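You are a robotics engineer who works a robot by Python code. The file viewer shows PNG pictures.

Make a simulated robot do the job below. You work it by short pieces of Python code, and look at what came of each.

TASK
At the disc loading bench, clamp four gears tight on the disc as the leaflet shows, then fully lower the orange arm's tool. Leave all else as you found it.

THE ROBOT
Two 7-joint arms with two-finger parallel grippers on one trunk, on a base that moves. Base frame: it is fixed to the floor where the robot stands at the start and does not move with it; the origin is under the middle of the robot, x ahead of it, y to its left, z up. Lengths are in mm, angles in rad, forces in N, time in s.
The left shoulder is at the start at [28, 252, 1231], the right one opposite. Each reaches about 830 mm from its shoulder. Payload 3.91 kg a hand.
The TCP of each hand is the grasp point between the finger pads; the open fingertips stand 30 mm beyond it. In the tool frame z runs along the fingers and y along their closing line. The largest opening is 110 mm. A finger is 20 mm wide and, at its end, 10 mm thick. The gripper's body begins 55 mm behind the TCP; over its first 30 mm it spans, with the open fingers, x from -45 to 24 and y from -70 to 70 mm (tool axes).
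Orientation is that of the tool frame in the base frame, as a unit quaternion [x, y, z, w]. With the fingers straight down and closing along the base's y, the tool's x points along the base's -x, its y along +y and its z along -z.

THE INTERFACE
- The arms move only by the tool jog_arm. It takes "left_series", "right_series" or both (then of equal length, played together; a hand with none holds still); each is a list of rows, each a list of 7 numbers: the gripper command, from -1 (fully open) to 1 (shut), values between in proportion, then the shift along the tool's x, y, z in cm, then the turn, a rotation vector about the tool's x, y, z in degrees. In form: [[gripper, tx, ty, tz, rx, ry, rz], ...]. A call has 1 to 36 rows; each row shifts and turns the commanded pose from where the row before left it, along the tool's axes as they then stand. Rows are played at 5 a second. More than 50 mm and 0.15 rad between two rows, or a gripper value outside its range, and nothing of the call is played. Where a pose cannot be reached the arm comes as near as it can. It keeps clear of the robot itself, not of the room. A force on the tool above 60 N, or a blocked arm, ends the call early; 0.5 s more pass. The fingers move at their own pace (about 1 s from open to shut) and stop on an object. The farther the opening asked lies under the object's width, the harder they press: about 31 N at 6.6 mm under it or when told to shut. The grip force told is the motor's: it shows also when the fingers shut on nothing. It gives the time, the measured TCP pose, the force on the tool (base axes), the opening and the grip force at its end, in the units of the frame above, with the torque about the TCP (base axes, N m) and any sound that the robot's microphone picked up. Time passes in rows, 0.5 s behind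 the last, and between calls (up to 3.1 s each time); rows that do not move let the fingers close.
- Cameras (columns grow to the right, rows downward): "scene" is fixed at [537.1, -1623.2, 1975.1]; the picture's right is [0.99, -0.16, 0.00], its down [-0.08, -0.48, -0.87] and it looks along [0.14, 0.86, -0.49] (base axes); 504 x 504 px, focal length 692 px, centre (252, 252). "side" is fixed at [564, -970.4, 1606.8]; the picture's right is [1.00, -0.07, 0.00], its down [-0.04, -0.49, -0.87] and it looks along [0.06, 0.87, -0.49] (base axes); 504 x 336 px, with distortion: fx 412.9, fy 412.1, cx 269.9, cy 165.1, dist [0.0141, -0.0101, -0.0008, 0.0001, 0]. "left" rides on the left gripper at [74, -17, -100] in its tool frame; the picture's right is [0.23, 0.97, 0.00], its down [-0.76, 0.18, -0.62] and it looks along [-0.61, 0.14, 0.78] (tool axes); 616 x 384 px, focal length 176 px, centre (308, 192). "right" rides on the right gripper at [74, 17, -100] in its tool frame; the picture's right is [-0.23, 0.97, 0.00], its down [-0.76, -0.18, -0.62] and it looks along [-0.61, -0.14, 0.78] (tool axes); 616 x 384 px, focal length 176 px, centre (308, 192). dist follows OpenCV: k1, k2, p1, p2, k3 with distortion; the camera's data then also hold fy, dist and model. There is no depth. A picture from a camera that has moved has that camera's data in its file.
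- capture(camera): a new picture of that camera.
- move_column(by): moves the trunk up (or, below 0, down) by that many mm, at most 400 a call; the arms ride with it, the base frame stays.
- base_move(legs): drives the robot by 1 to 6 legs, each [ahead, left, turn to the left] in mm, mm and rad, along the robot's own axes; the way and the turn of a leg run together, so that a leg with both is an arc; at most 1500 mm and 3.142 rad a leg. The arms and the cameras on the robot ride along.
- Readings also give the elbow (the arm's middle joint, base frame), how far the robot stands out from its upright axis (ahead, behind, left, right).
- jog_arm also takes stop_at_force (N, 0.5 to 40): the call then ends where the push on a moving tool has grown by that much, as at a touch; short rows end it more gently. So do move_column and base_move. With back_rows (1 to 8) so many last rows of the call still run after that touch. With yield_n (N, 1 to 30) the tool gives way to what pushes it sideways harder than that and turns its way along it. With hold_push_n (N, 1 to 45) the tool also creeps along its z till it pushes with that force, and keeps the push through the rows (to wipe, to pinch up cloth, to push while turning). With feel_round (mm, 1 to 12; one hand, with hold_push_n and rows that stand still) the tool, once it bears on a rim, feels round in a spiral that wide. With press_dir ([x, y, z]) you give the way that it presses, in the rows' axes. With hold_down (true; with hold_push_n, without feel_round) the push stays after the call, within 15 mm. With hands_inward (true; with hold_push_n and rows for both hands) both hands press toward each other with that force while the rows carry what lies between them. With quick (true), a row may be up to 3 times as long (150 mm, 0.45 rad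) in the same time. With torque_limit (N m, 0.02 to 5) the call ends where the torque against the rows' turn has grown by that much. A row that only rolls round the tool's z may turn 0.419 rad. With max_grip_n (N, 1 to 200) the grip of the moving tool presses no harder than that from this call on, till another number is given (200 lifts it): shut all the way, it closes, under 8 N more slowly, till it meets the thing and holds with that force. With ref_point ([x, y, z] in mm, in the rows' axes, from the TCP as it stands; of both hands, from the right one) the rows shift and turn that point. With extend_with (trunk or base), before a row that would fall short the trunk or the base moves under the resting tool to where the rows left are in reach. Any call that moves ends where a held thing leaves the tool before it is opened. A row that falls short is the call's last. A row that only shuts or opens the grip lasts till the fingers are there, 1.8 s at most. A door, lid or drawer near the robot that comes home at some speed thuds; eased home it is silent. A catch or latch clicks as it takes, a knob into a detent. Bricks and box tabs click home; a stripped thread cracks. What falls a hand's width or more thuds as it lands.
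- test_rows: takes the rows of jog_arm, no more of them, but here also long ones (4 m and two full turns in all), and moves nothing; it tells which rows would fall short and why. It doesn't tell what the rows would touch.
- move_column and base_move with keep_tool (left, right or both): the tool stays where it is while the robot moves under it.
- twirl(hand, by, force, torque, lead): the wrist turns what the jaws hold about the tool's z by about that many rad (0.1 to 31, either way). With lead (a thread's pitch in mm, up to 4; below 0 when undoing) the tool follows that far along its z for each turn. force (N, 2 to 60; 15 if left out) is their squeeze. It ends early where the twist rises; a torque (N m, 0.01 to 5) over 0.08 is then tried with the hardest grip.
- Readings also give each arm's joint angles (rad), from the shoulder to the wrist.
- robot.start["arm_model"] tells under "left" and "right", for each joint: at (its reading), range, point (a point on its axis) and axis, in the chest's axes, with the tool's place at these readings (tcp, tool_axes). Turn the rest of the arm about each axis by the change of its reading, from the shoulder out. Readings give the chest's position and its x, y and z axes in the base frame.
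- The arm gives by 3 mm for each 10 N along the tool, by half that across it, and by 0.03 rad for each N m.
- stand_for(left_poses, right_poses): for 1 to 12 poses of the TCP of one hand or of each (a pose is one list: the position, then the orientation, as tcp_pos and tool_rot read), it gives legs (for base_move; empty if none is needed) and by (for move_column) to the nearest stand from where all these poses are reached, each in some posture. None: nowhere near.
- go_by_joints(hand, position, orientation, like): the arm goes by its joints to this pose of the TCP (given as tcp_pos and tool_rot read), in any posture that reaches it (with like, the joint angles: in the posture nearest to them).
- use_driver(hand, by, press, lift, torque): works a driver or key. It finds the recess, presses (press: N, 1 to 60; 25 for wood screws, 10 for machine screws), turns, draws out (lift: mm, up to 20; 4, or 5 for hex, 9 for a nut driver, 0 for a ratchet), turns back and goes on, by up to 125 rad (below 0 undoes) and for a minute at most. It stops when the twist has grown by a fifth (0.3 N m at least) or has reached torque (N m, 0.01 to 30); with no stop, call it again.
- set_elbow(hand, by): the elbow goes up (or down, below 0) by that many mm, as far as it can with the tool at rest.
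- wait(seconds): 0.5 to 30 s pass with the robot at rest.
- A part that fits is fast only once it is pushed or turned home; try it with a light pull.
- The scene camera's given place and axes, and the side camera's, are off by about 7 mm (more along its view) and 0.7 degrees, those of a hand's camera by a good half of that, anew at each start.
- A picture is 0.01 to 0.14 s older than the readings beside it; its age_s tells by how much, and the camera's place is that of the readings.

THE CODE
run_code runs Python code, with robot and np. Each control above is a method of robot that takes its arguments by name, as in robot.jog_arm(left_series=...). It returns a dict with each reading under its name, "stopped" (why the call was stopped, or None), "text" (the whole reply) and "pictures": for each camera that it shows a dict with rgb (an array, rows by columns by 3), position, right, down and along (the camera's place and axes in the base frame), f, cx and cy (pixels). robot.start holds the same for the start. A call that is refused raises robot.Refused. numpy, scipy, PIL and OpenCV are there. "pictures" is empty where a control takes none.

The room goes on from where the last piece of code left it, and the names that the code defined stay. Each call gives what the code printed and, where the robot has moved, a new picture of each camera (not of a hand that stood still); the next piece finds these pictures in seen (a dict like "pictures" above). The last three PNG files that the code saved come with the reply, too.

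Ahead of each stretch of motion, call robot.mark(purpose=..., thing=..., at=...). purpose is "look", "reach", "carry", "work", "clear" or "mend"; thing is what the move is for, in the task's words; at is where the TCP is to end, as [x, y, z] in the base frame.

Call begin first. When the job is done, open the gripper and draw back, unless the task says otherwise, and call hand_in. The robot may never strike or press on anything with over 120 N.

Request:
begin()

```text
The code runs in /workdir/runs/start0.
t: 0.0
left_tcp_pos: [413.6, 128.4, 1370.5]
left_tool_rot: [0.0, 1.0, 0.001, 0.0]
left_wrist_force: [0.3, -0.3, 0.3]
left_moment: [-0.02, 0.01, 0.01]
left_width: 110.2
left_gripper_force: 0.1
left_joint angles: [2.435, 0.442, -1.428, 1.44, -1.026, 2.011, -1.977]
left_elbow: [282.7, 368.8, 1414.8]
right_tcp_pos: [260.3, -145.1, 1337.6]
right_tool_rot: [0.0, 1.0, 0.0, -0.001]
right_wrist_force: [0.6, 0.3, 0.3]
right_moment: [0.01, -0.02, -0.02]
right_width: 109.9
right_gripper_force: 0.1
right_joint angles: [2.3, 0.586, -1.063, 2.018, -0.803, 2.011, -1.422]
right_elbow: [280.7, -416.0, 1377.8]
trunk travel left (down, up): [-484.0, 30.0]
robot x, y, heading: [0.7, -0.8, -0.0]
stands out: [461.0, 280.0, 439.0, 489.0]
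chest position: [9.0, -0.6, 1236.6]
chest axes: [[0.9688, 0.0, -0.2478], [0.0, 1.0, 0.0], [0.2478, 0.0, 0.9688]]
at 0 s; pictures: scene, right, left, side
```

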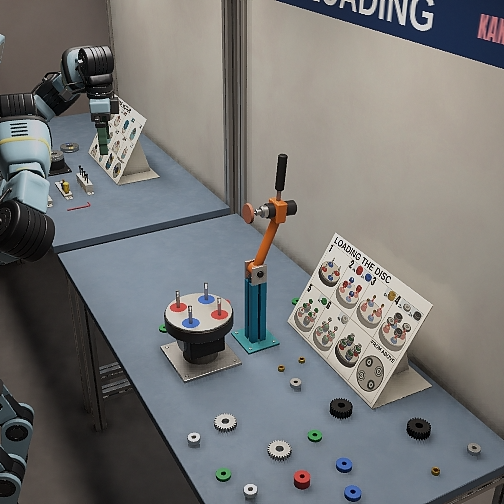

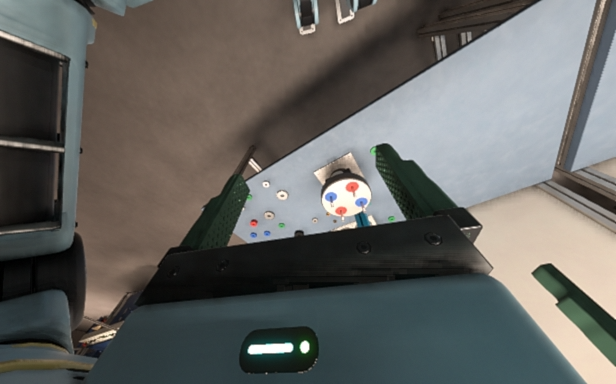

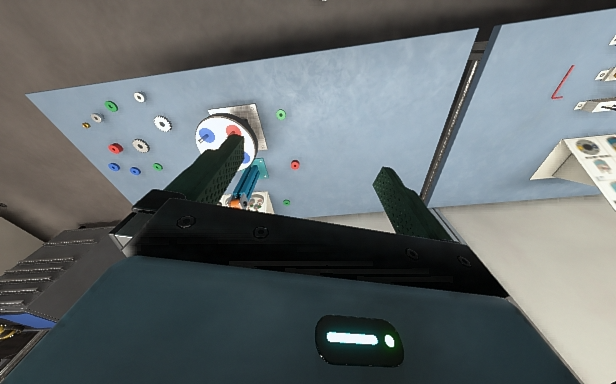

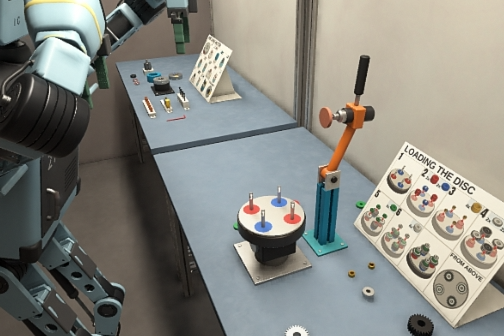

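```python
from PIL import Image
import cv2, os
print(os.getcwd())
P = robot.start["pictures"]
for k,v in P.items():
    print(k, {a:(b if a!='rgb' else b.shape) for a,b in v.items()})
print({k:v for k,v in robot.start.items() if k not in('pictures','text')})
def crop(img, x0,y0,x1,y1, s, name):
    im = cv2.resize(np.ascontiguousarray(img[y0:y1,x0:x1]), None, fx=s, fy=s, interpolation=cv2.INTER_CUBIC)
    Image.fromarray(im).save(name)
crop(P['scene']['rgb'],280,225,440,415,6,'a.png')
crop(P['side']['rgb'],345,130,504,336,6,'b.png')
crop(P['scene']['rgb'],130,140,504,504,3,'c.png')
```

```text
/workdir/runs/start0
scene {'position': array([  537.1, -1623.2,  1975.1]), 'right': array([ 0.9875, -0.1574,  0.    ]), 'down': array([-0.0766, -0.4808, -0.8735]), 'along': array([ 0.1375,  0.8626, -0.4869]), 'f': 692.4, 'cx': 252.0, 'cy': 252.0, 'age_s': 0.103, 'rgb': (504, 504, 3)}
right {'position': array([ 188.3, -126.4, 1437.9]), 'right': array([ 2.270e-01,  9.739e-01, -1.000e-04]), 'down': array([ 0.762 , -0.1775,  0.6227]), 'along': array([ 0.6065, -0.1415, -0.7824]), 'f': 176.4, 'cx': 308.0, 'cy': 192.0, 'age_s': 0.046, 'rgb': (384, 616, 3)}
left {'position': array([ 340. ,  110. , 1469.6]), 'right': array([-2.275e-01,  9.738e-01,  1.000e-04]), 'down': array([0.7616, 0.1778, 0.6232]), 'along': array([ 0.6069,  0.1419, -0.782 ]), 'f': 176.4, 'cx': 308.0, 'cy': 192.0, 'age_s': 0.046, 'rgb': (384, 616, 3)}
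side {'position': array([ 564. , -970.4, 1606.8]), 'right': array([ 0.9973, -0.0735,  0.    ]), 'down': array([-0.036 , -0.4884, -0.8719]), 'along': array([ 0.0641,  0.8695, -0.4897]), 'f': 412.9, 'cx': 269.9, 'cy': 165.1, 'fy': 412.1, 'dist': array([ 0.0141, -0.0101, -0.0008,  0.0001,  0.    ]), 'model': 'radial', 'age_s': 0.068, 'rgb': (336, 504, 3)}
{'stopped': None, 't': 0.0, 'left_tcp_pos': [413.6, 128.4, 1370.5], 'left_tool_rot': [0.0, 1.0, 0.001, 0.0], 'left_wrist_force': [0.3, -0.3, 0.3], 'left_moment': [-0.02, 0.01, 0.01], 'left_width': 110.2, 'left_gripper_force': 0.1, 'left_joint angles': [2.435, 0.442, -1.428, 1.44, -1.026, 2.011, -1.977], 'left_elbow': [282.7, 368.8, 1414.8], 'right_tcp_pos': [260.3, -145.1, 1337.6], 'right_tool_rot': [0.0, 1.0, 0.0, -0.001], 'right_wrist_force': [0.6, 0.3, 0.3], 'right_moment': [0.01, -0.02, -0.02], 'right_width': 109.9, 'right_gripper_force': 0.1, 'right_joint angles': [2.3, 0.586, -1.063, 2.018, -0.803, 2.011, -1.422], 'right_elbow': [280.7, -416.0, 1377.8], 'trunk travel left (down, up)': [-484.0, 30.0], 'robot x, y, heading': [0.7, -0.8, -0.0], 'stands out': [461.0, 280.0, 439.0, 489.0], 'chest position': [9.0, -0.6, 1236.6], 'chest axes': [[0.9688, 0.0, -0.2478], [0.0, 1.0, 0.0], [0.2478, 0.0, 0.9688]], 'arm_model': {'left': {'at': [2.43508, 0.44209, -1.42768, 1.44025, -1.02573, 2.00992, -1.97728], 'range': [[-1.15192, 2.96706], [-0.40143, 2.56563], [-2.56563, 2.56563], [0.03491, 2.51327], [-2.86234, 2.86234], [-2.00713, 2.00713], [-3.00197, 3.00197]], 'point': [[20.0, 182.0, 0.0], [20.0, 252.0, 0.0], [78.6, 294.7, 68.6], [220.3, 367.5, 241.2], [260.8, 302.0, 309.3], [311.2, 128.4, 413.9], [324.9, 128.4, 360.6]], 'axis': [[0.0, -1.0, 0.0], [-0.7606, 0.0, 0.6492], [-0.5868, -0.4278, -0.6875], [0.7924, -0.129, -0.5962],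 [-0.2413, 0.8313, -0.5007], [0.8898, 0.3954, 0.2277], [-0.2479, 0.0001, 0.9688]], 'slides': [False, False, False, False, False, False, False], 'tcp': [358.3, 128.3, 229.8], 'tool_axes': [[-0.9688, 0.0, -0.2479], [0.0, 1.0, -0.0001], [0.2479, -0.0001, -0.9688]]}, 'right': {'at': [2.29947, 0.58695, -1.06238, 2.01725, -0.80338, 2.00992, -1.42244], 'range': [[-1.15192, 2.96706], [-0.40143, 2.56563], [-2.56563, 2.56563], [0.03491, 2.51327], [-2.86234, 2.86234], [-2.00713, 2.00713], [-3.00197, 3.00197]], 'point': [[20.0, -182.0, 0.0], [20.0, -252.0, 0.0], [82.0, -307.3, 55.4], [227.8, -414.5, 205.1], [222.0, -332.1, 266.2], [172.9, -145.1, 345.3], [186.5, -145.1, 292.0]], 'axis': [[0.0, -1.0, 0.0], [0.6659, 0.0, -0.746], [0.6212, -0.5539, 0.5544], [-0.7828, -0.4053, 0.4721], [-0.235, 0.8951, 0.3788], [-0.9582, -0.1479, -0.2451], [0.2478, 0.0001, -0.9688]], 'slides': [False, False, False, False, False, False, False], 'tcp': [220.0, -145.1, 161.2], 'tool_axes': [[-0.9688, 0.0, -0.2478], [0.0, 1.0, 0.0001], [0.2478, 0.0001, -0.9688]]}}}
at 0 s; pictures: a.png, b.png, c.png
```

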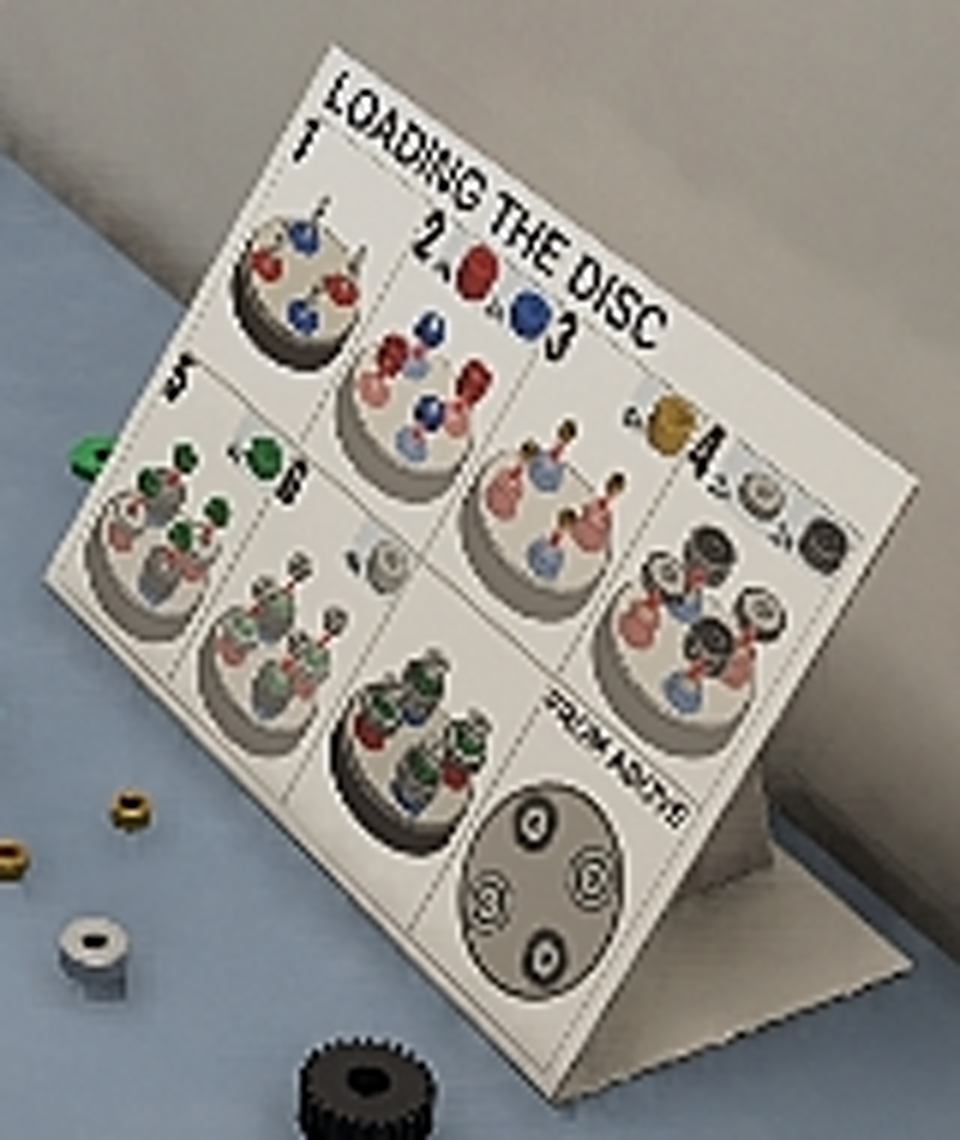

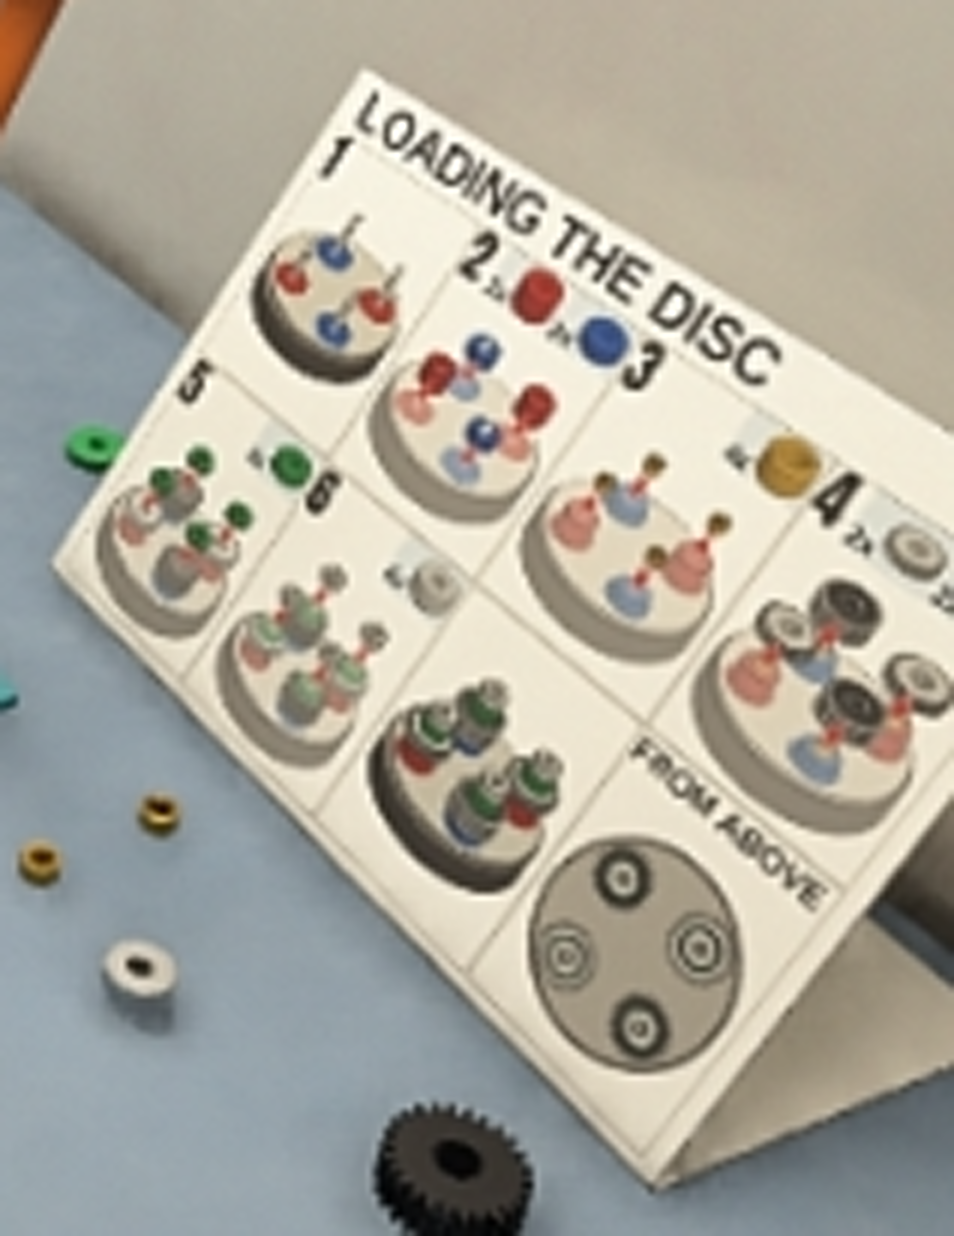

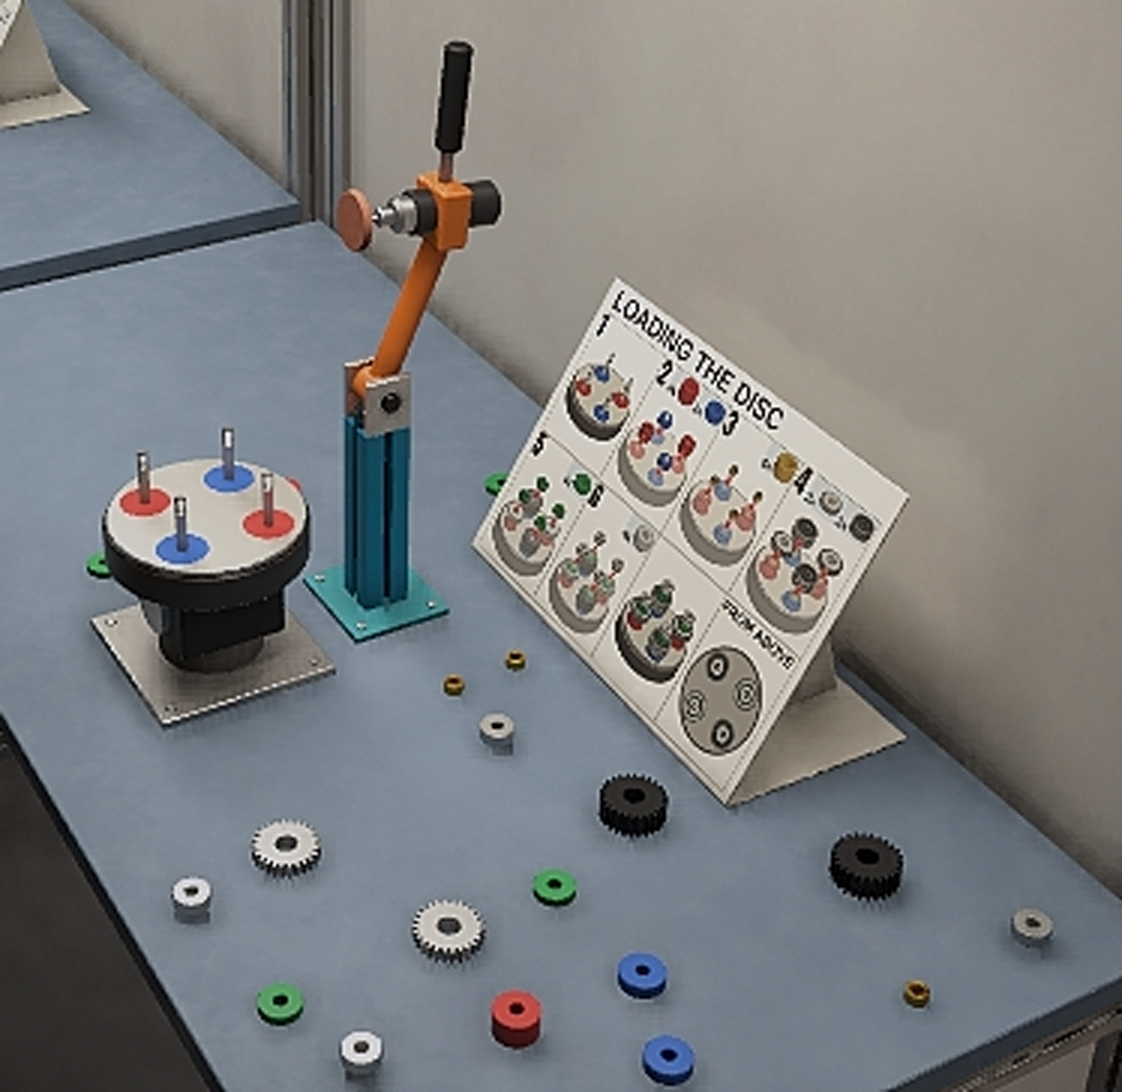

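```python
crop(P['left']['rgb'],60,70,320,230,5,'a.png')
crop(P['right']['rgb'],230,130,420,250,7,'b.png')
crop(P['side']['rgb'],215,40,430,336,4,'c.png')
```

```text
at 0 s; pictures: a.png, b.png, c.png
```

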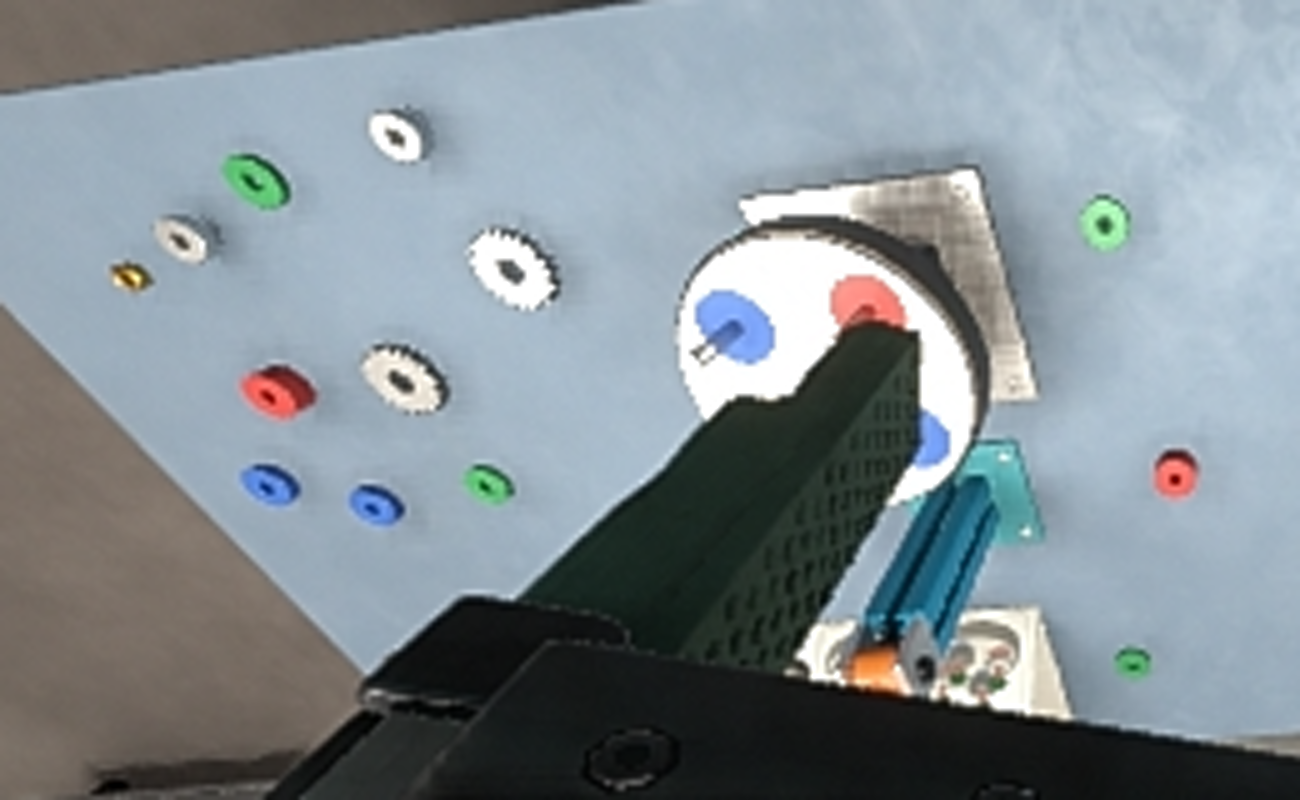

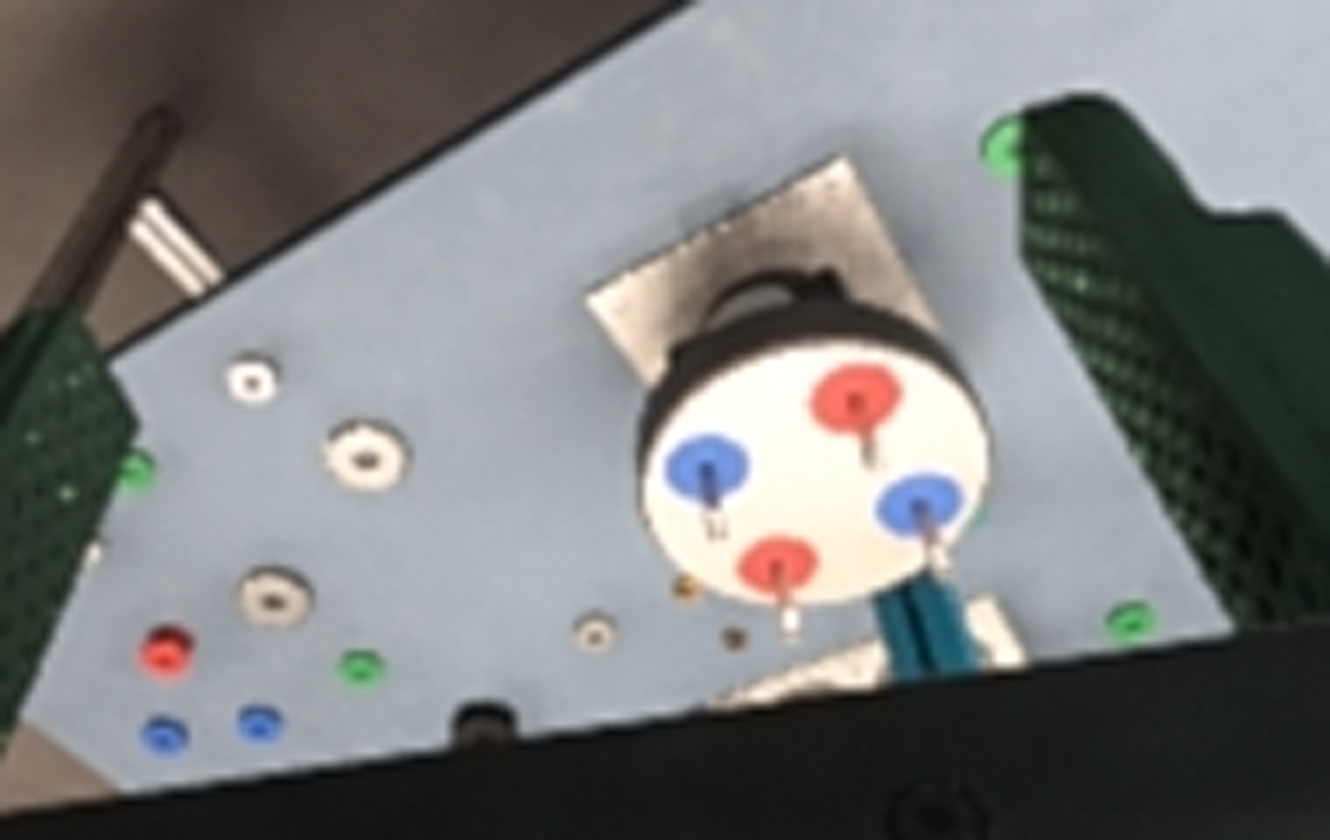

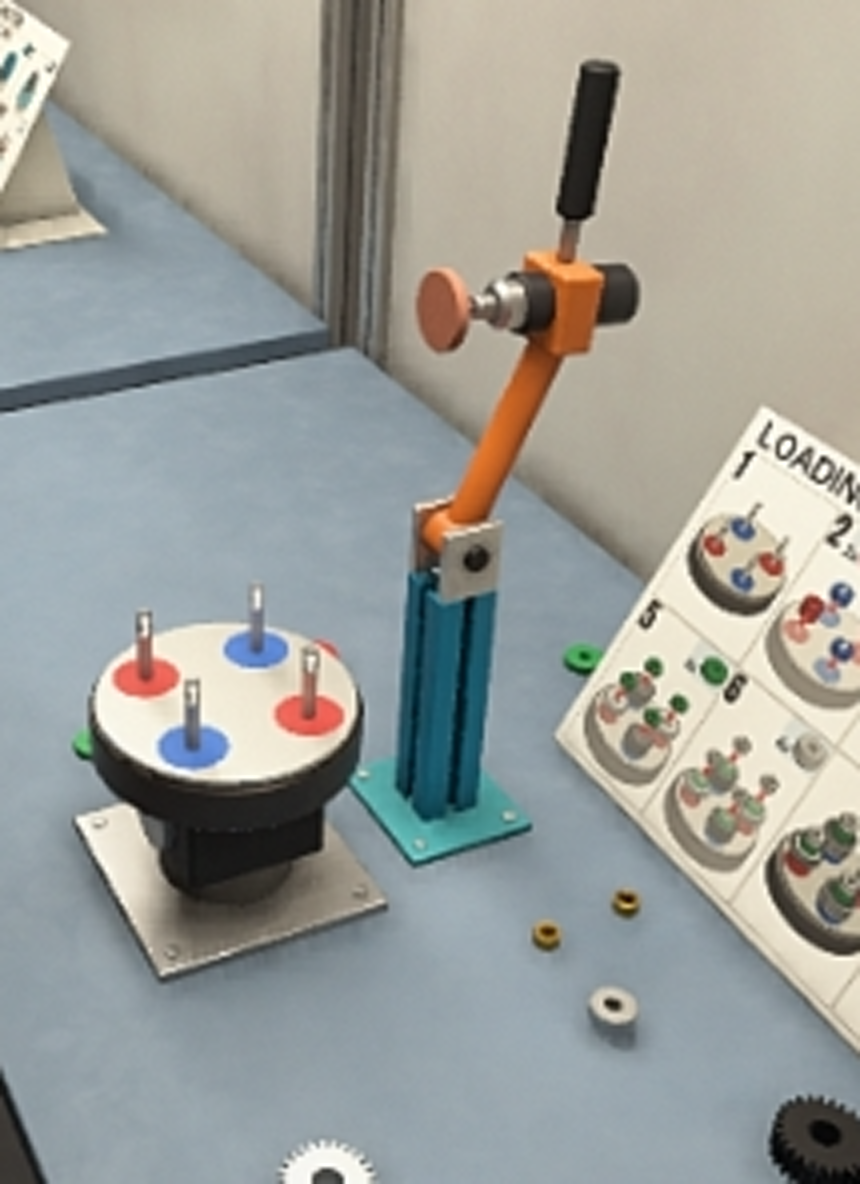

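```python
from scipy.optimize import least_squares
from scipy.spatial.transform import Rotation as Rot
def camR(c): 
    M=np.array([c['right'],c['down'],c['along']],float)
    U,_,Vt=np.linalg.svd(M); return U@Vt
def proj(c,X,d=None):
    X=np.atleast_2d(X).astype(float)
    R=camR(c); p=np.array(c['position'],float)
    if d is not None:
        p=p+d[:3]; R=Rot.from_rotvec(d[3:6]).as_matrix()@R
    Y=(X-p)@R.T
    x=Y[:,0]/Y[:,2]; y=Y[:,1]/Y[:,2]
    if 'dist' in c:
        k1,k2,p1,p2,k3=c['dist']; r2=x*x+y*y; g=1+k1*r2+k2*r2**2+k3*r2**3
        x,y=x*g+2*p1*x*y+p2*(r2+2*x*x), y*g+p1*(r2+2*y*y)+2*p2*x*y
    return np.c_[c['f']*x+c['cx'], c.get('fy',c['f'])*y+c['cy']]
def ray(c,uv,d=None):
    R=camR(c); p=np.array(c['position'],float)
    if d is not None:
        p=p+d[:3]; R=Rot.from_rotvec(d[3:6]).as_matrix()@R
    x=(uv[0]-c['cx'])/c['f']; y=(uv[1]-c['cy'])/c.get('fy',c['f'])
    if 'dist' in c:
        x,y=cv2.undistortPoints(np.array([[[x,y]]],float),np.eye(3),np.array(c['dist'],float))[0,0]
    v=R.T@np.array([x,y,1.]); return p,v/np.linalg.norm(v)
def onz(c,uv,z,d=None):
    p,v=ray(c,uv,d); return p+v*(z-p[2])/v[2]
S=lambda x,y:('scene',(130+x/3,140+y/3))
L=lambda x,y:('left',(60+x/5,70+y/5))
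Rr=lambda x,y:('right',(230+x/7,130+y/7))
D=lambda x,y:('side',(215+x/4,40+y/4))
obs={
'nutA':[S(192,891),L(395,136),Rr(252,382)],
'nutB':[S(361,1047),L(181,240)],
'nutC':[S(496,726),Rr(595,635),D(612,1005)],
'grA':[S(280,1000),L(253,182)],
'grB':[S(554,885),L(487,485),Rr(361,669)],
'grD':[L(1133,662),Rr(1130,622),D(583,656)],
'red1':[S(516,1008),L(271,396),Rr(165,657)],
'blue1':[S(642,970),L(374,507),Rr(260,726)],
'blue2':[S(668,1055),L(267,486),Rr(165,738)],
'wh1':[S(286,844),L(512,270),Rr(366,459),D(327,1180)],
'wh2':[S(449,926),L(402,380),Rr(273,600)],
'bk1':[S(633,796),D(825,1132)],
'buA':[S(453,682),D(546,931),Rr(685,589)],
'buB':[S(515,657),D(625,898),Rr(735,638)],
'sR1':[S(145,500),D(146,677),Rr(856,400),L(867,311)],
'sB1':[S(182,548),D(194,746),Rr(707,467),L(735,327)],
'sR2':[S(268,523),D(310,715),Rr(778,565)],
'sB2':[S(228,477),D(256,649),Rr(920,506)],
'tR1':[S(142,453),D(144,613)],
'tB1':[S(180,498),D(192,682),L(701,356),Rr(717,535)],
'tR2':[S(267,476),D(310,650),Rr(792,633)],
'tB2':[S(228,430),D(256,586)],
'pl1':[S(91,621),D(75,820),L(978,168),Rr(845,155)],
'pl2':[S(165,722),D(163,975),L(738,202),Rr(585,297)],
'pl3':[S(335,669),D(387,903)],
'piv':[S(391,403),D(476,557),L(925,664)],
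'htop':[S(458,46),D(600,66)],
'hbot':[S(448,151),D(574,214)],
'whl':[S(351,219),D(440,310)],
'lfTL':[S(616,277),D(762,404)],
'lfBL':[S(471,545),D(555,738),L(1038,606),Rr(990,595)],
'tp1':[S(359,638),D(415,861)],
'tp2':[S(449,609),D(532,824)],
}
names=list(obs); cams=['scene','side','left','right']
def tri(o,dd=None):
    A=np.zeros((3,3));b=np.zeros(3)
    for c,uv in o:
        p,v=ray(P[c],uv,None if dd is None else dd[c]); M=np.eye(3)-np.outer(v,v); A+=M;b+=M@p
    return np.linalg.solve(A,b)
X0=np.array([tri(obs[n]) for n in names])
sig={'scene':[5,5,5,.008,.008,.008],'side':[5,5,5,.008,.008,.008],'left':[2.5]*3+[.005]*3,'right':[2.5]*3+[.005]*3}
def res(x):
    dd={c:x[6*i:6*i+6] for i,c in enumerate(cams)}; X=x[24:].reshape(-1,3); r=[]
    for n,Xi in zip(names,X):
        for c,uv in obs[n]: r+=list((proj(P[c],Xi,dd[c])[0]-uv)/0.35)
    for c in cams: r+=list(dd[c]/sig[c])
    return np.array(r)
s=least_squares(res,np.r_[np.zeros(24),X0.ravel()],loss='soft_l1',x_scale='jac')
dd={c:s.x[6*i:6*i+6] for i,c in enumerate(cams)}; XX=dict(zip(names,s.x[24:].reshape(-1,3)))
np.set_printoptions(precision=3,suppress=True,linewidth=160)
print(dd)
for n in names: print(n,XX[n].round(1),[ (c,(proj(P[c],XX[n],dd[c])[0]-uv).round(1).tolist()) for c,uv in obs[n]])
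```

```text
{'scene': array([-1.777,  3.501,  0.135, -0.003,  0.005,  0.011]), 'side': array([-0.881, -8.74 ,  0.588,  0.004,  0.004,  0.   ]), 'left': array([ 5.199, -0.29 ,  1.286, -0.002, -0.003, -0.001]), 'right': array([-2.122,  0.68 , -1.56 ,  0.001,  0.   ,  0.002])}
nutA [ 587.8 -408.3  813.3] [('scene', [-0.1, 0.0]), ('left', [0.0, 0.1]), ('right', [-0.0, -0.1])]
nutB [ 695.7 -579.7  812.6] [('scene', [0.0, -0.0]), ('left', [0.0, -0.0])]
nutC [ 862.5 -246.3  812.9] [('scene', [-0.1, -0.0]), ('right', [-0.1, -0.2]), ('side', [0.1, -0.0])]
grA [ 644.2 -520.4  804.7] [('scene', [0.1, -0.0]), ('left', [0.0, -0.1])]
grB [ 871.4 -432.2  804.1] [('scene', [0.0, -0.0]), ('left', [0.0, -0.1]), ('right', [-0.1, 0.1])]
grD [947.6 142.7 805.6] [('left', [0.0, -0.0]), ('right', [0.1, 0.1]), ('side', [-0.0, 0.1])]
red1 [ 811.8 -564.2  817.4] [('scene', [-0.0, 0.0]), ('left', [-0.0, -0.0]), ('right', [0.1, 0.1])]
blue1 [ 915.6 -531.9  807.3] [('scene', [0.0, -0.0]), ('left', [0.1, -0.0]), ('right', [-0.1, 0.1])]
blue2 [ 912.8 -613.2  807.3] [('scene', [0.0, -0.0]), ('left', [0.1, -0.1]), ('right', [-0.2, 0.1])]
wh1 [ 666.9 -359.8  808.2] [('scene', [-0.1, -0.3]), ('left', [-0.0, -0.1]), ('right', [0.1, -0.1]), ('side', [0.2, 0.2])]
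wh2 [ 780.3 -467.9  807.8] [('scene', [-0.0, 0.0]), ('left', [-0.1, 0.1]), ('right', [0.1, -0.0])]
bk1 [ 955.5 -354.7  817.7] [('scene', [0.1, -0.1]), ('side', [-0.1, 0.1])]
buA [ 838.5 -173.5  806.4] [('scene', [-0.1, -0.1]), ('side', [0.0, 0.2]), ('right', [0.1, 0.1])]
buB [ 901.  -144.9  805.3] [('scene', [-0.2, 0.0]), ('side', [0.1, 0.1]), ('right', [0.2, 0.2])]
sR1 [576.7 -61.  950.1] [('scene', [-0.1, 0.2]), ('side', [0.0, -0.2]), ('right', [-0.2, -0.0]), ('left', [0.1, 0.1])]
sB1 [ 604.5 -138.5  949.4] [('scene', [0.1, 0.1]), ('side', [-0.1, -0.0]), ('right', [-0.1, 0.2]), ('left', [0.1, -0.0])]
sR2 [ 682.3 -110.5  949.1] [('scene', [0.3, 0.1]), ('side', [-0.2, -0.2]), ('right', [-0.1, -0.1])]
sB2 [654.  -32.8 949.9] [('scene', [0.2, 0.1]), ('side', [-0.0, -0.3]), ('right', [-0.1, -0.2])]
tR1 [577.2 -26.8 978.7] [('scene', [-0.1, -0.0]), ('side', [0.1, 0.0])]
tB1 [ 604.1 -136.7  998.6] [('scene', [-0.1, 0.4]), ('side', [0.0, -0.1]), ('left', [-0.3, 0.7]), ('right', [0.4, -0.3])]
tR2 [ 681.6 -110.3  999.6] [('scene', [0.0, -0.4]), ('side', [0.0, 0.3]), ('right', [-0.0, -0.1])]
tB2 [658.6  18.  968.8] [('scene', [-0.0, 0.0]), ('side', [0.0, -0.0])]
pl1 [521.8 -32.9 802.6] [('scene', [0.0, -0.1]), ('side', [0.0, 0.1]), ('left', [-0.2, -0.0]), ('right', [0.2, -0.1])]
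pl2 [ 580.3 -194.   806.4] [('scene', [-0.1, 0.1]), ('side', [0.1, -0.1]), ('left', [0.1, -0.2]), ('right', [-0.0, 0.5])]
pl3 [ 738.4 -128.5  796.7] [('scene', [-0.0, 0.0]), ('side', [0.0, -0.0])]
piv [ 806.7  -10.6 1002.9] [('scene', [0.2, -0.1]), ('side', [-1.1, 0.3]), ('left', [0.0, 0.5])]
htop [ 859.3   -7.5 1345. ] [('scene', [0.0, 0.0]), ('side', [-0.0, -0.0])]
hbot [ 849.8  -21.7 1256.7] [('scene', [-0.2, -0.3]), ('side', [0.2, 0.3])]
whl [ 764.7  -42.  1205.8] [('scene', [0.3, 0.4]), ('side', [-0.2, -0.4])]
lfTL [1038.5   86.8 1066.4] [('scene', [-0.0, -0.0]), ('side', [0.0, 0.0])]
lfBL [898.7  42.1 800.7] [('scene', [0.4, -0.0]), ('side', [-0.1, -0.3]), ('left', [-0.0, -0.4]), ('right', [-0.1, -0.1])]
tp1 [765.5 -89.5 798.9] [('scene', [-0.3, 0.2]), ('side', [0.3, -0.2])]
tp2 [856.4 -59.5 801.3] [('scene', [0.0, -0.0]), ('side', [-0.0, 0.0])]
at 0 s; pictures: none, as the robot has not moved
```

```python
def pz(o,z): return onz(P[o[0]],o[1],z,dd[o[0]])
parts={n:XX[n] for n in ['nutA','nutB','nutC','grA','grB','grD','red1','blue1','blue2','wh1','wh2','bk1','buA','buB']}
parts['nutD']=pz(S(1032,924),813); parts['bk2']=pz(S(867,857),817.7); parts['buC']=pz(S(917,990),806); parts['buD']=pz(L(128,277),806)
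parts['red2']=pz(L(1176,479),817.4); parts['grC']=pz(L(1105,224),804.7)
a=np.radians(20); U=np.array([np.cos(a),np.sin(a),0]); V=np.array([-np.sin(a),np.cos(a),0])
for n,p in sorted(parts.items()): print(n,p.round(1),'uv',round(p@U),round(p@V))
for n in ['sR1','sB1','sR2','sB2','lfTL','lfBL','htop','whl','pl1','pl2','tp1','tp2']: print(n,XX[n].round(1),'uv',round(XX[n]@U),round(XX[n]@V))
for o in [('left',(25,94)),('left',(478,29)),('left',(133,206)),('scene',(56,254)),('scene',(203,502)),('scene',(236,213)),('scene',(503,438)),('scene',(503,466)),S(729,806),S(906,738),S(306,580)]:
    p=pz(o,800); print(o,p.round(),'uv',round(p@U),round(p@V))
# sizes
for n,(w) in {'red1':50,'blue1':48,'grA':46,'wh1':70,'bk1':70,'nutA':39,'buA':21,'buC':26}.items():
    z=(parts[n]-P['scene']['position'])@P['scene']['along']; print(n,w/3*z/692.4)
crop(P['scene']['rgb'],180,390,370,504,7,'a.png')
crop(P['scene']['rgb'],320,380,504,504,7,'b.png')
crop(P['scene']['rgb'],0,200,200,504,4,'c.png')
```

```text
bk1 [ 955.5 -354.7  817.7] uv 777 -660
bk2 [1120.7 -450.7  817.7] uv 899 -807
blue1 [ 915.6 -531.9  807.3] uv 678 -813
blue2 [ 912.8 -613.2  807.3] uv 648 -888
buA [ 838.5 -173.5  806.4] uv 729 -450
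buB [ 901.  -144.9  805.3] uv 797 -444
buC [1113.3 -578.8  806. ] uv 848 -925
buD [ 737.9 -637.5  806. ] uv 475 -851
grA [ 644.2 -520.4  804.7] uv 427 -709
grB [ 871.4 -432.2  804.1] uv 671 -704
grC [537.7  58.2 804.7] uv 525 -129
grD [947.6 142.7 805.6] uv 939 -190
nutA [ 587.8 -408.3  813.3] uv 413 -585
nutB [ 695.7 -579.7  812.6] uv 455 -783
nutC [ 862.5 -246.3  812.9] uv 726 -526
nutD [1222.6 -533.9  813. ] uv 966 -920
red1 [ 811.8 -564.2  817.4] uv 570 -808
red2 [723.7 145.4 817.4] uv 730 -111
wh1 [ 666.9 -359.8  808.2] uv 504 -566
wh2 [ 780.3 -467.9  807.8] uv 573 -707
sR1 [576.7 -61.  950.1] uv 521 -255
sB1 [ 604.5 -138.5  949.4] uv 521 -337
sR2 [ 682.3 -110.5  949.1] uv 603 -337
sB2 [654.  -32.8 949.9] uv 603 -255
lfTL [1038.5   86.8 1066.4] uv 1006 -274
lfBL [898.7  42.1 800.7] uv 859 -268
htop [ 859.3   -7.5 1345. ] uv 805 -301
whl [ 764.7  -42.  1205.8] uv 704 -301
pl1 [521.8 -32.9 802.6] uv 479 -209
pl2 [ 580.3 -194.   806.4] uv 479 -381
tp1 [765.5 -89.5 798.9] uv 689 -346
tp2 [856.4 -59.5 801.3] uv 784 -349
('left', (25, 94)) [ 668. -786.  800.] uv 359 -967
('left', (478, 29)) [186. 565. 800.] uv 368 468
('left', (133, 206)) [1156. -624.  800.] uv 873 -982
('scene', (56, 254)) [181. 558. 800.] uv 361 462
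('scene', (203, 502)) [ 593. -589.  800.] uv 356 -756
('scene', (236, 213)) [843. 799. 800.] uv 1065 463
('scene', (503, 438)) [1312. -501.  800.] uv 1062 -919
('scene', (503, 466)) [1272. -584.  800.] uv 995 -983
('scene', (373.0, 408.6666666666667)) [1037. -359.  800.] uv 852 -692
('scene', (432.0, 386.0)) [1216. -297.  800.] uv 1041 -695
('scene', (232.0, 333.33333333333337)) [729.   7. 800.] uv 687 -242
red1 36.46630296097028
blue1 36.094885345132695
grA 34.01267487787765
wh1 56.47499724354363
bk1 57.80447225328658
nutA 30.426926172754737
buA 18.813697061710613
buC 19.392671533251725
at 0 s; pictures: a.png, b.png, c.png
```

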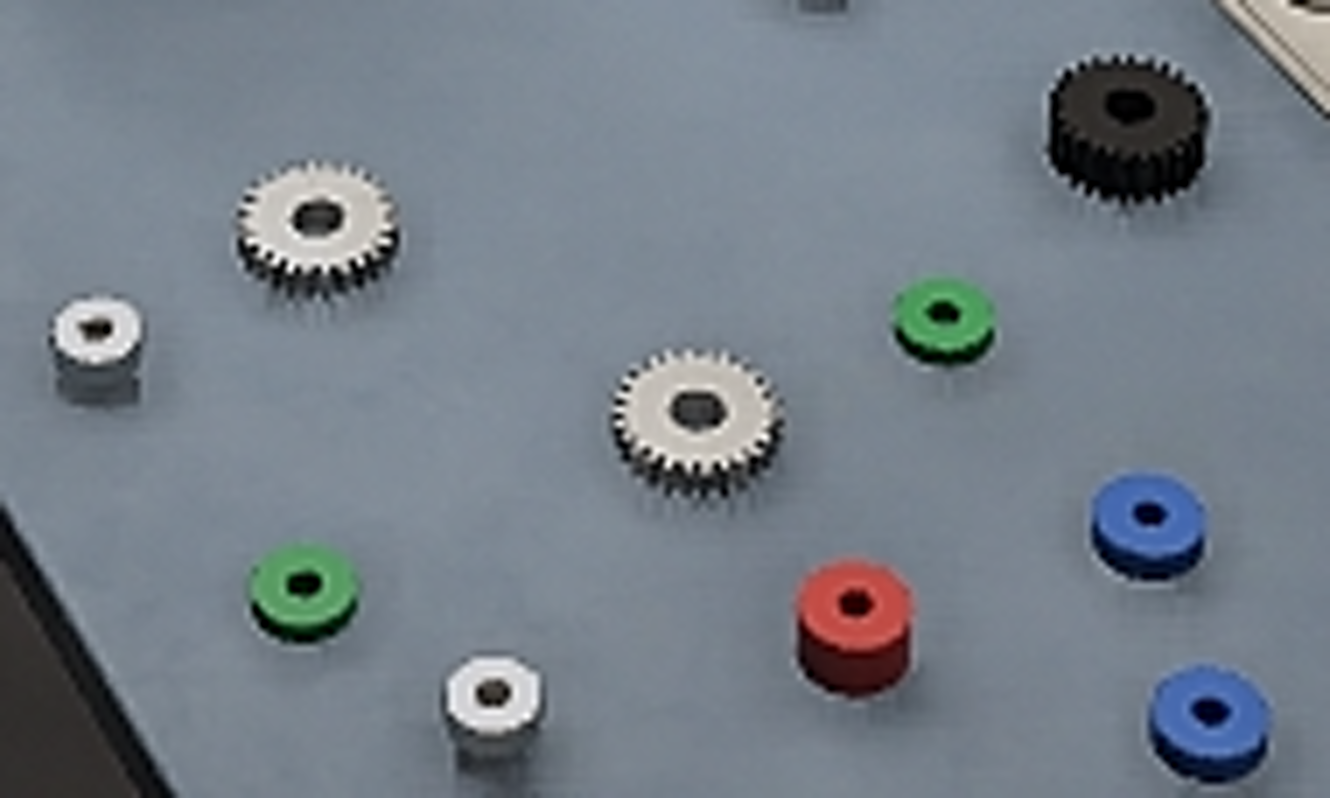

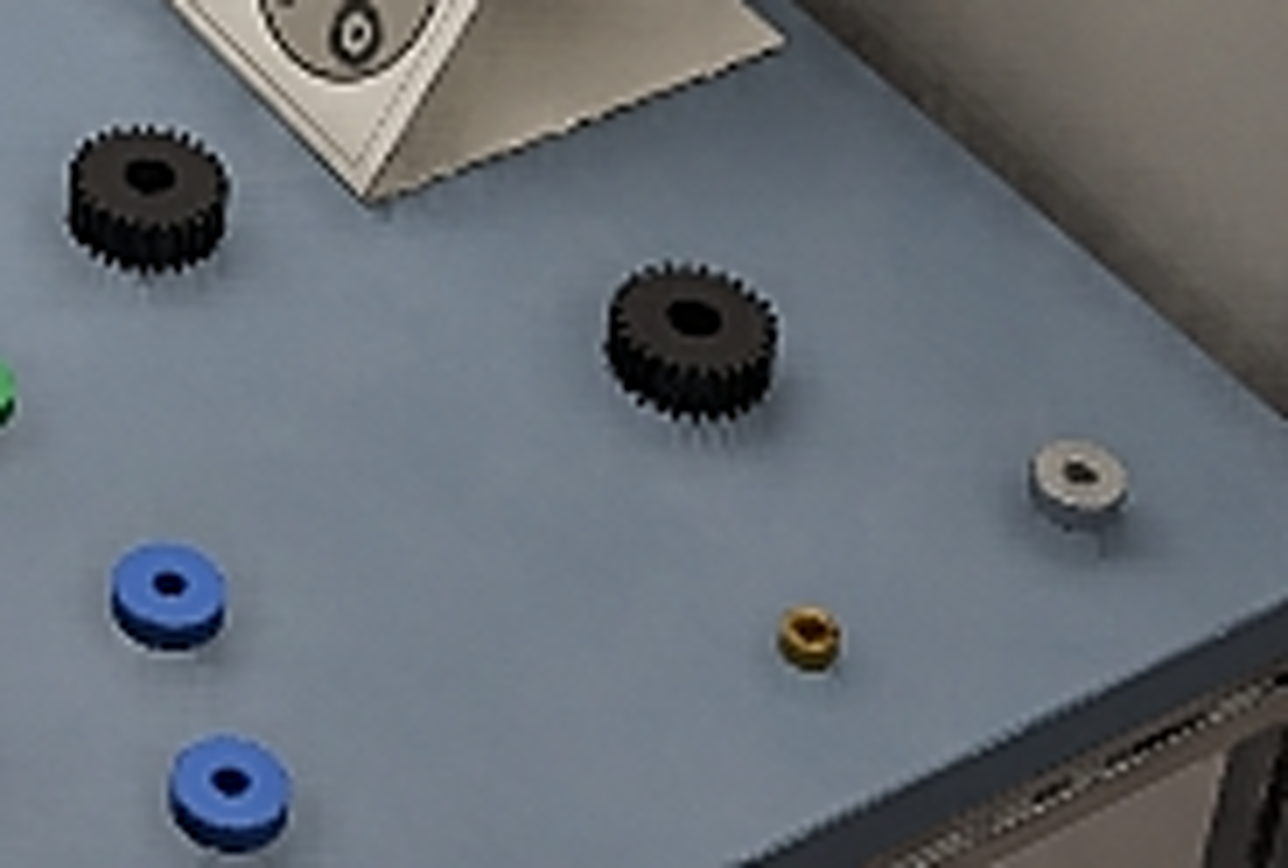

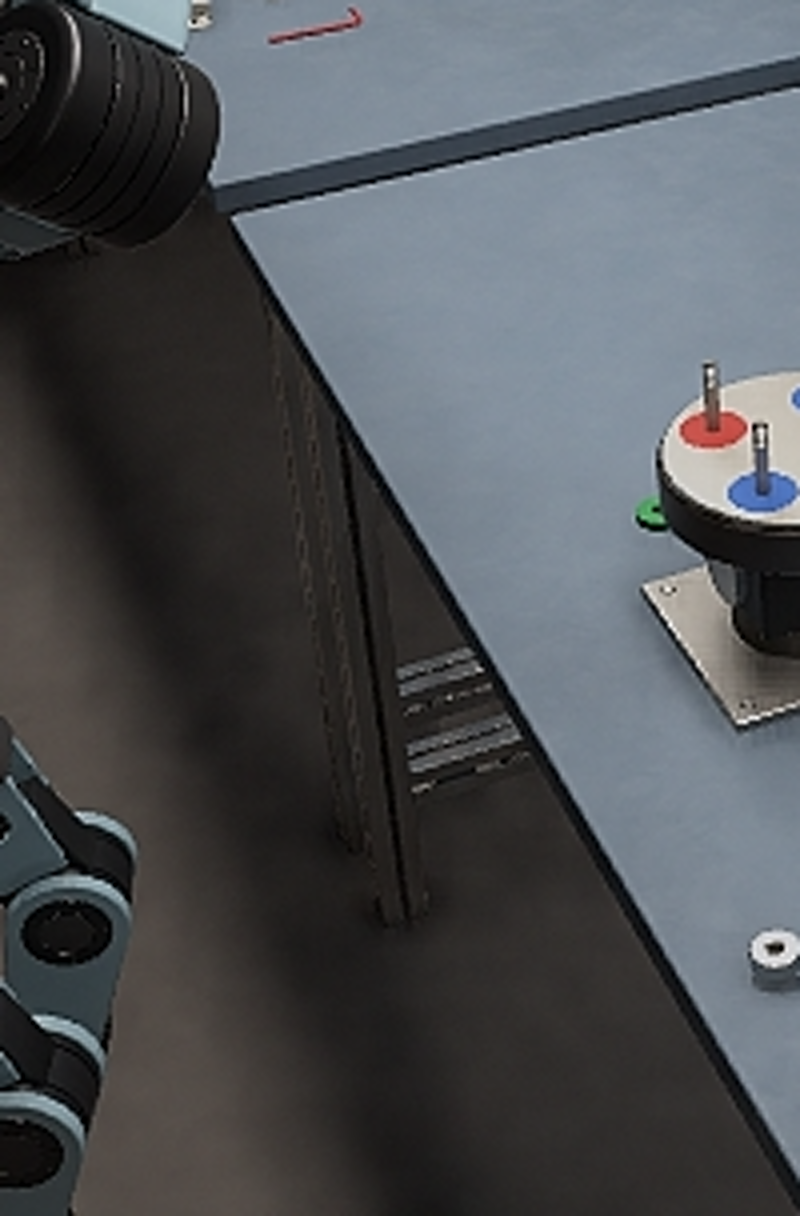

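```python
def Rtool(yaw,tilt=0.):
    # fingers down, camera on the robot's side, heading yaw; tilt>0 leans the fingers forward
    R0=np.array([[-1,0,0],[0,1,0],[0,0,-1.]])
    return Rot.from_euler('z',yaw).as_matrix()@Rot.from_euler('y',-tilt).as_matrix()@R0
def pose(p,R): return list(map(float,p))+list(map(float,Rot.from_matrix(R).as_quat()))
def sf(left=None,right=None):
    kw={}
    if left: kw['left_poses']=left
    if right: kw['right_poses']=right
    try:
        r=robot.stand_for(**kw); return {k:v for k,v in r.items() if k not in('pictures',)}
    except Exception as e: return repr(e)
def gp(n,yaw=a,tilt=0): 
    p=parts[n].copy(); p[2]=828; return pose(p,Rtool(yaw,tilt))
def sp(n,yaw=a,z=1000):
    p=XX[n].copy(); p[2]=z; return pose(p,Rtool(yaw))
studs=['sR1','sB1','sR2','sB2']
print(sf(right=[sp(s_) for s_ in studs]))
for n in ['red1','blue2','buC','bk2','nutD']:
    print(n,sf(right=[gp(n,0)]))
    print(n,'+studs',sf(right=[gp(n,0)]+[sp(s_) for s_ in studs]))
for n in ['red2','grD']:
    print(n,'+studs',sf(left=[gp(n)]+[sp(s_) for s_ in studs]))
print(tri([('side',(107,307)),('scene',(17,433))],dd), tri([('side',(122,293)),('scene',(33,413))],dd))
crop(P['side']['rgb'],0,0,220,336,4,'a.png')
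crop(P['right']['rgb'],0,0,616,200,2,'b.png')
```

```text
{'stopped': None, 'text': 'legs: [[150.0, 75.0, 0.0]]\nby: 0.0', 'legs': [[150.0, 75.0, 0.0]], 'by': 0.0}
red1 {'stopped': None, 'text': 'legs: [[300.0, -75.0, 0.0]]\nby: -100.0', 'legs': [[300.0, -75.0, 0.0]], 'by': -100.0}
red1 +studs {'stopped': None, 'text': 'legs: [[300.0, -75.0, 0.0]]\nby: -100.0', 'legs': [[300.0, -75.0, 0.0]], 'by': -100.0}
blue2 {'stopped': None, 'text': 'legs: [[375.0, -225.0, 0.0]]\nby: -100.0', 'legs': [[375.0, -225.0, 0.0]], 'by': -100.0}
blue2 +studs {'stopped': None, 'text': 'legs: [[300.0, -225.0, 0.0], [0.0, 0.0, 0.262]]\nby: -100.0', 'legs': [[300.0, -225.0, 0.0], [0.0, 0.0, 0.262]], 'by': -100.0}
buC {'stopped': None, 'text': 'legs: [[450.0, -375.0, 0.0], [0.0, 0.0, 0.524]]\nby: -100.0', 'legs': [[450.0, -375.0, 0.0], [0.0, 0.0, 0.524]], 'by': -100.0}
buC +studs {'stopped': None, 'text': 'legs: [[450.0, -300.0, 0.0], [0.0, 0.0, 0.524]]\nby: 0.0', 'legs': [[450.0, -300.0, 0.0], [0.0, 0.0, 0.524]], 'by': 0.0}
bk2 {'stopped': None, 'text': 'legs: [[450.0, -375.0, 0.0], [0.0, 0.0, 0.524]]\nby: -100.0', 'legs': [[450.0, -375.0, 0.0], [0.0, 0.0, 0.524]], 'by': -100.0}
bk2 +studs {'stopped': None, 'text': 'legs: [[450.0, -300.0, 0.0], [0.0, 0.0, 0.524]]\nby: 0.0', 'legs': [[450.0, -300.0, 0.0], [0.0, 0.0, 0.524]], 'by': 0.0}
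nutD {'stopped': None, 'text': 'legs: [[450.0, -375.0, 0.0], [0.0, 0.0, 0.524]]\nby: -100.0', 'legs': [[450.0, -375.0, 0.0], [0.0, 0.0, 0.524]], 'by': -100.0}
nutD +studs {'stopped': None, 'text': 'legs: [[450.0, -450.0, 0.0], [0.0, 0.0, 1.047]]\nby: 0.0', 'legs': [[450.0, -450.0, 0.0], [0.0, 0.0, 1.047]], 'by': 0.0}
red2 +studs {'stopped': None, 'text': 'legs: [[225.0, -75.0, 0.0]]\nby: 0.0', 'legs': [[225.0, -75.0, 0.0]], 'by': 0.0}
grD +studs {'stopped': None, 'text': 'legs: [[225.0, 0.0, 0.0], [0.0, 0.0, -0.524]]\nby: -100.0', 'legs': [[225.0, 0.0, 0.0], [0.0, 0.0, -0.524]], 'by': -100.0}
[ 53.097 100.964 423.275] [114.191 103.649 491.049]
at 0 s; pictures: scene, side, a.png, b.png
```

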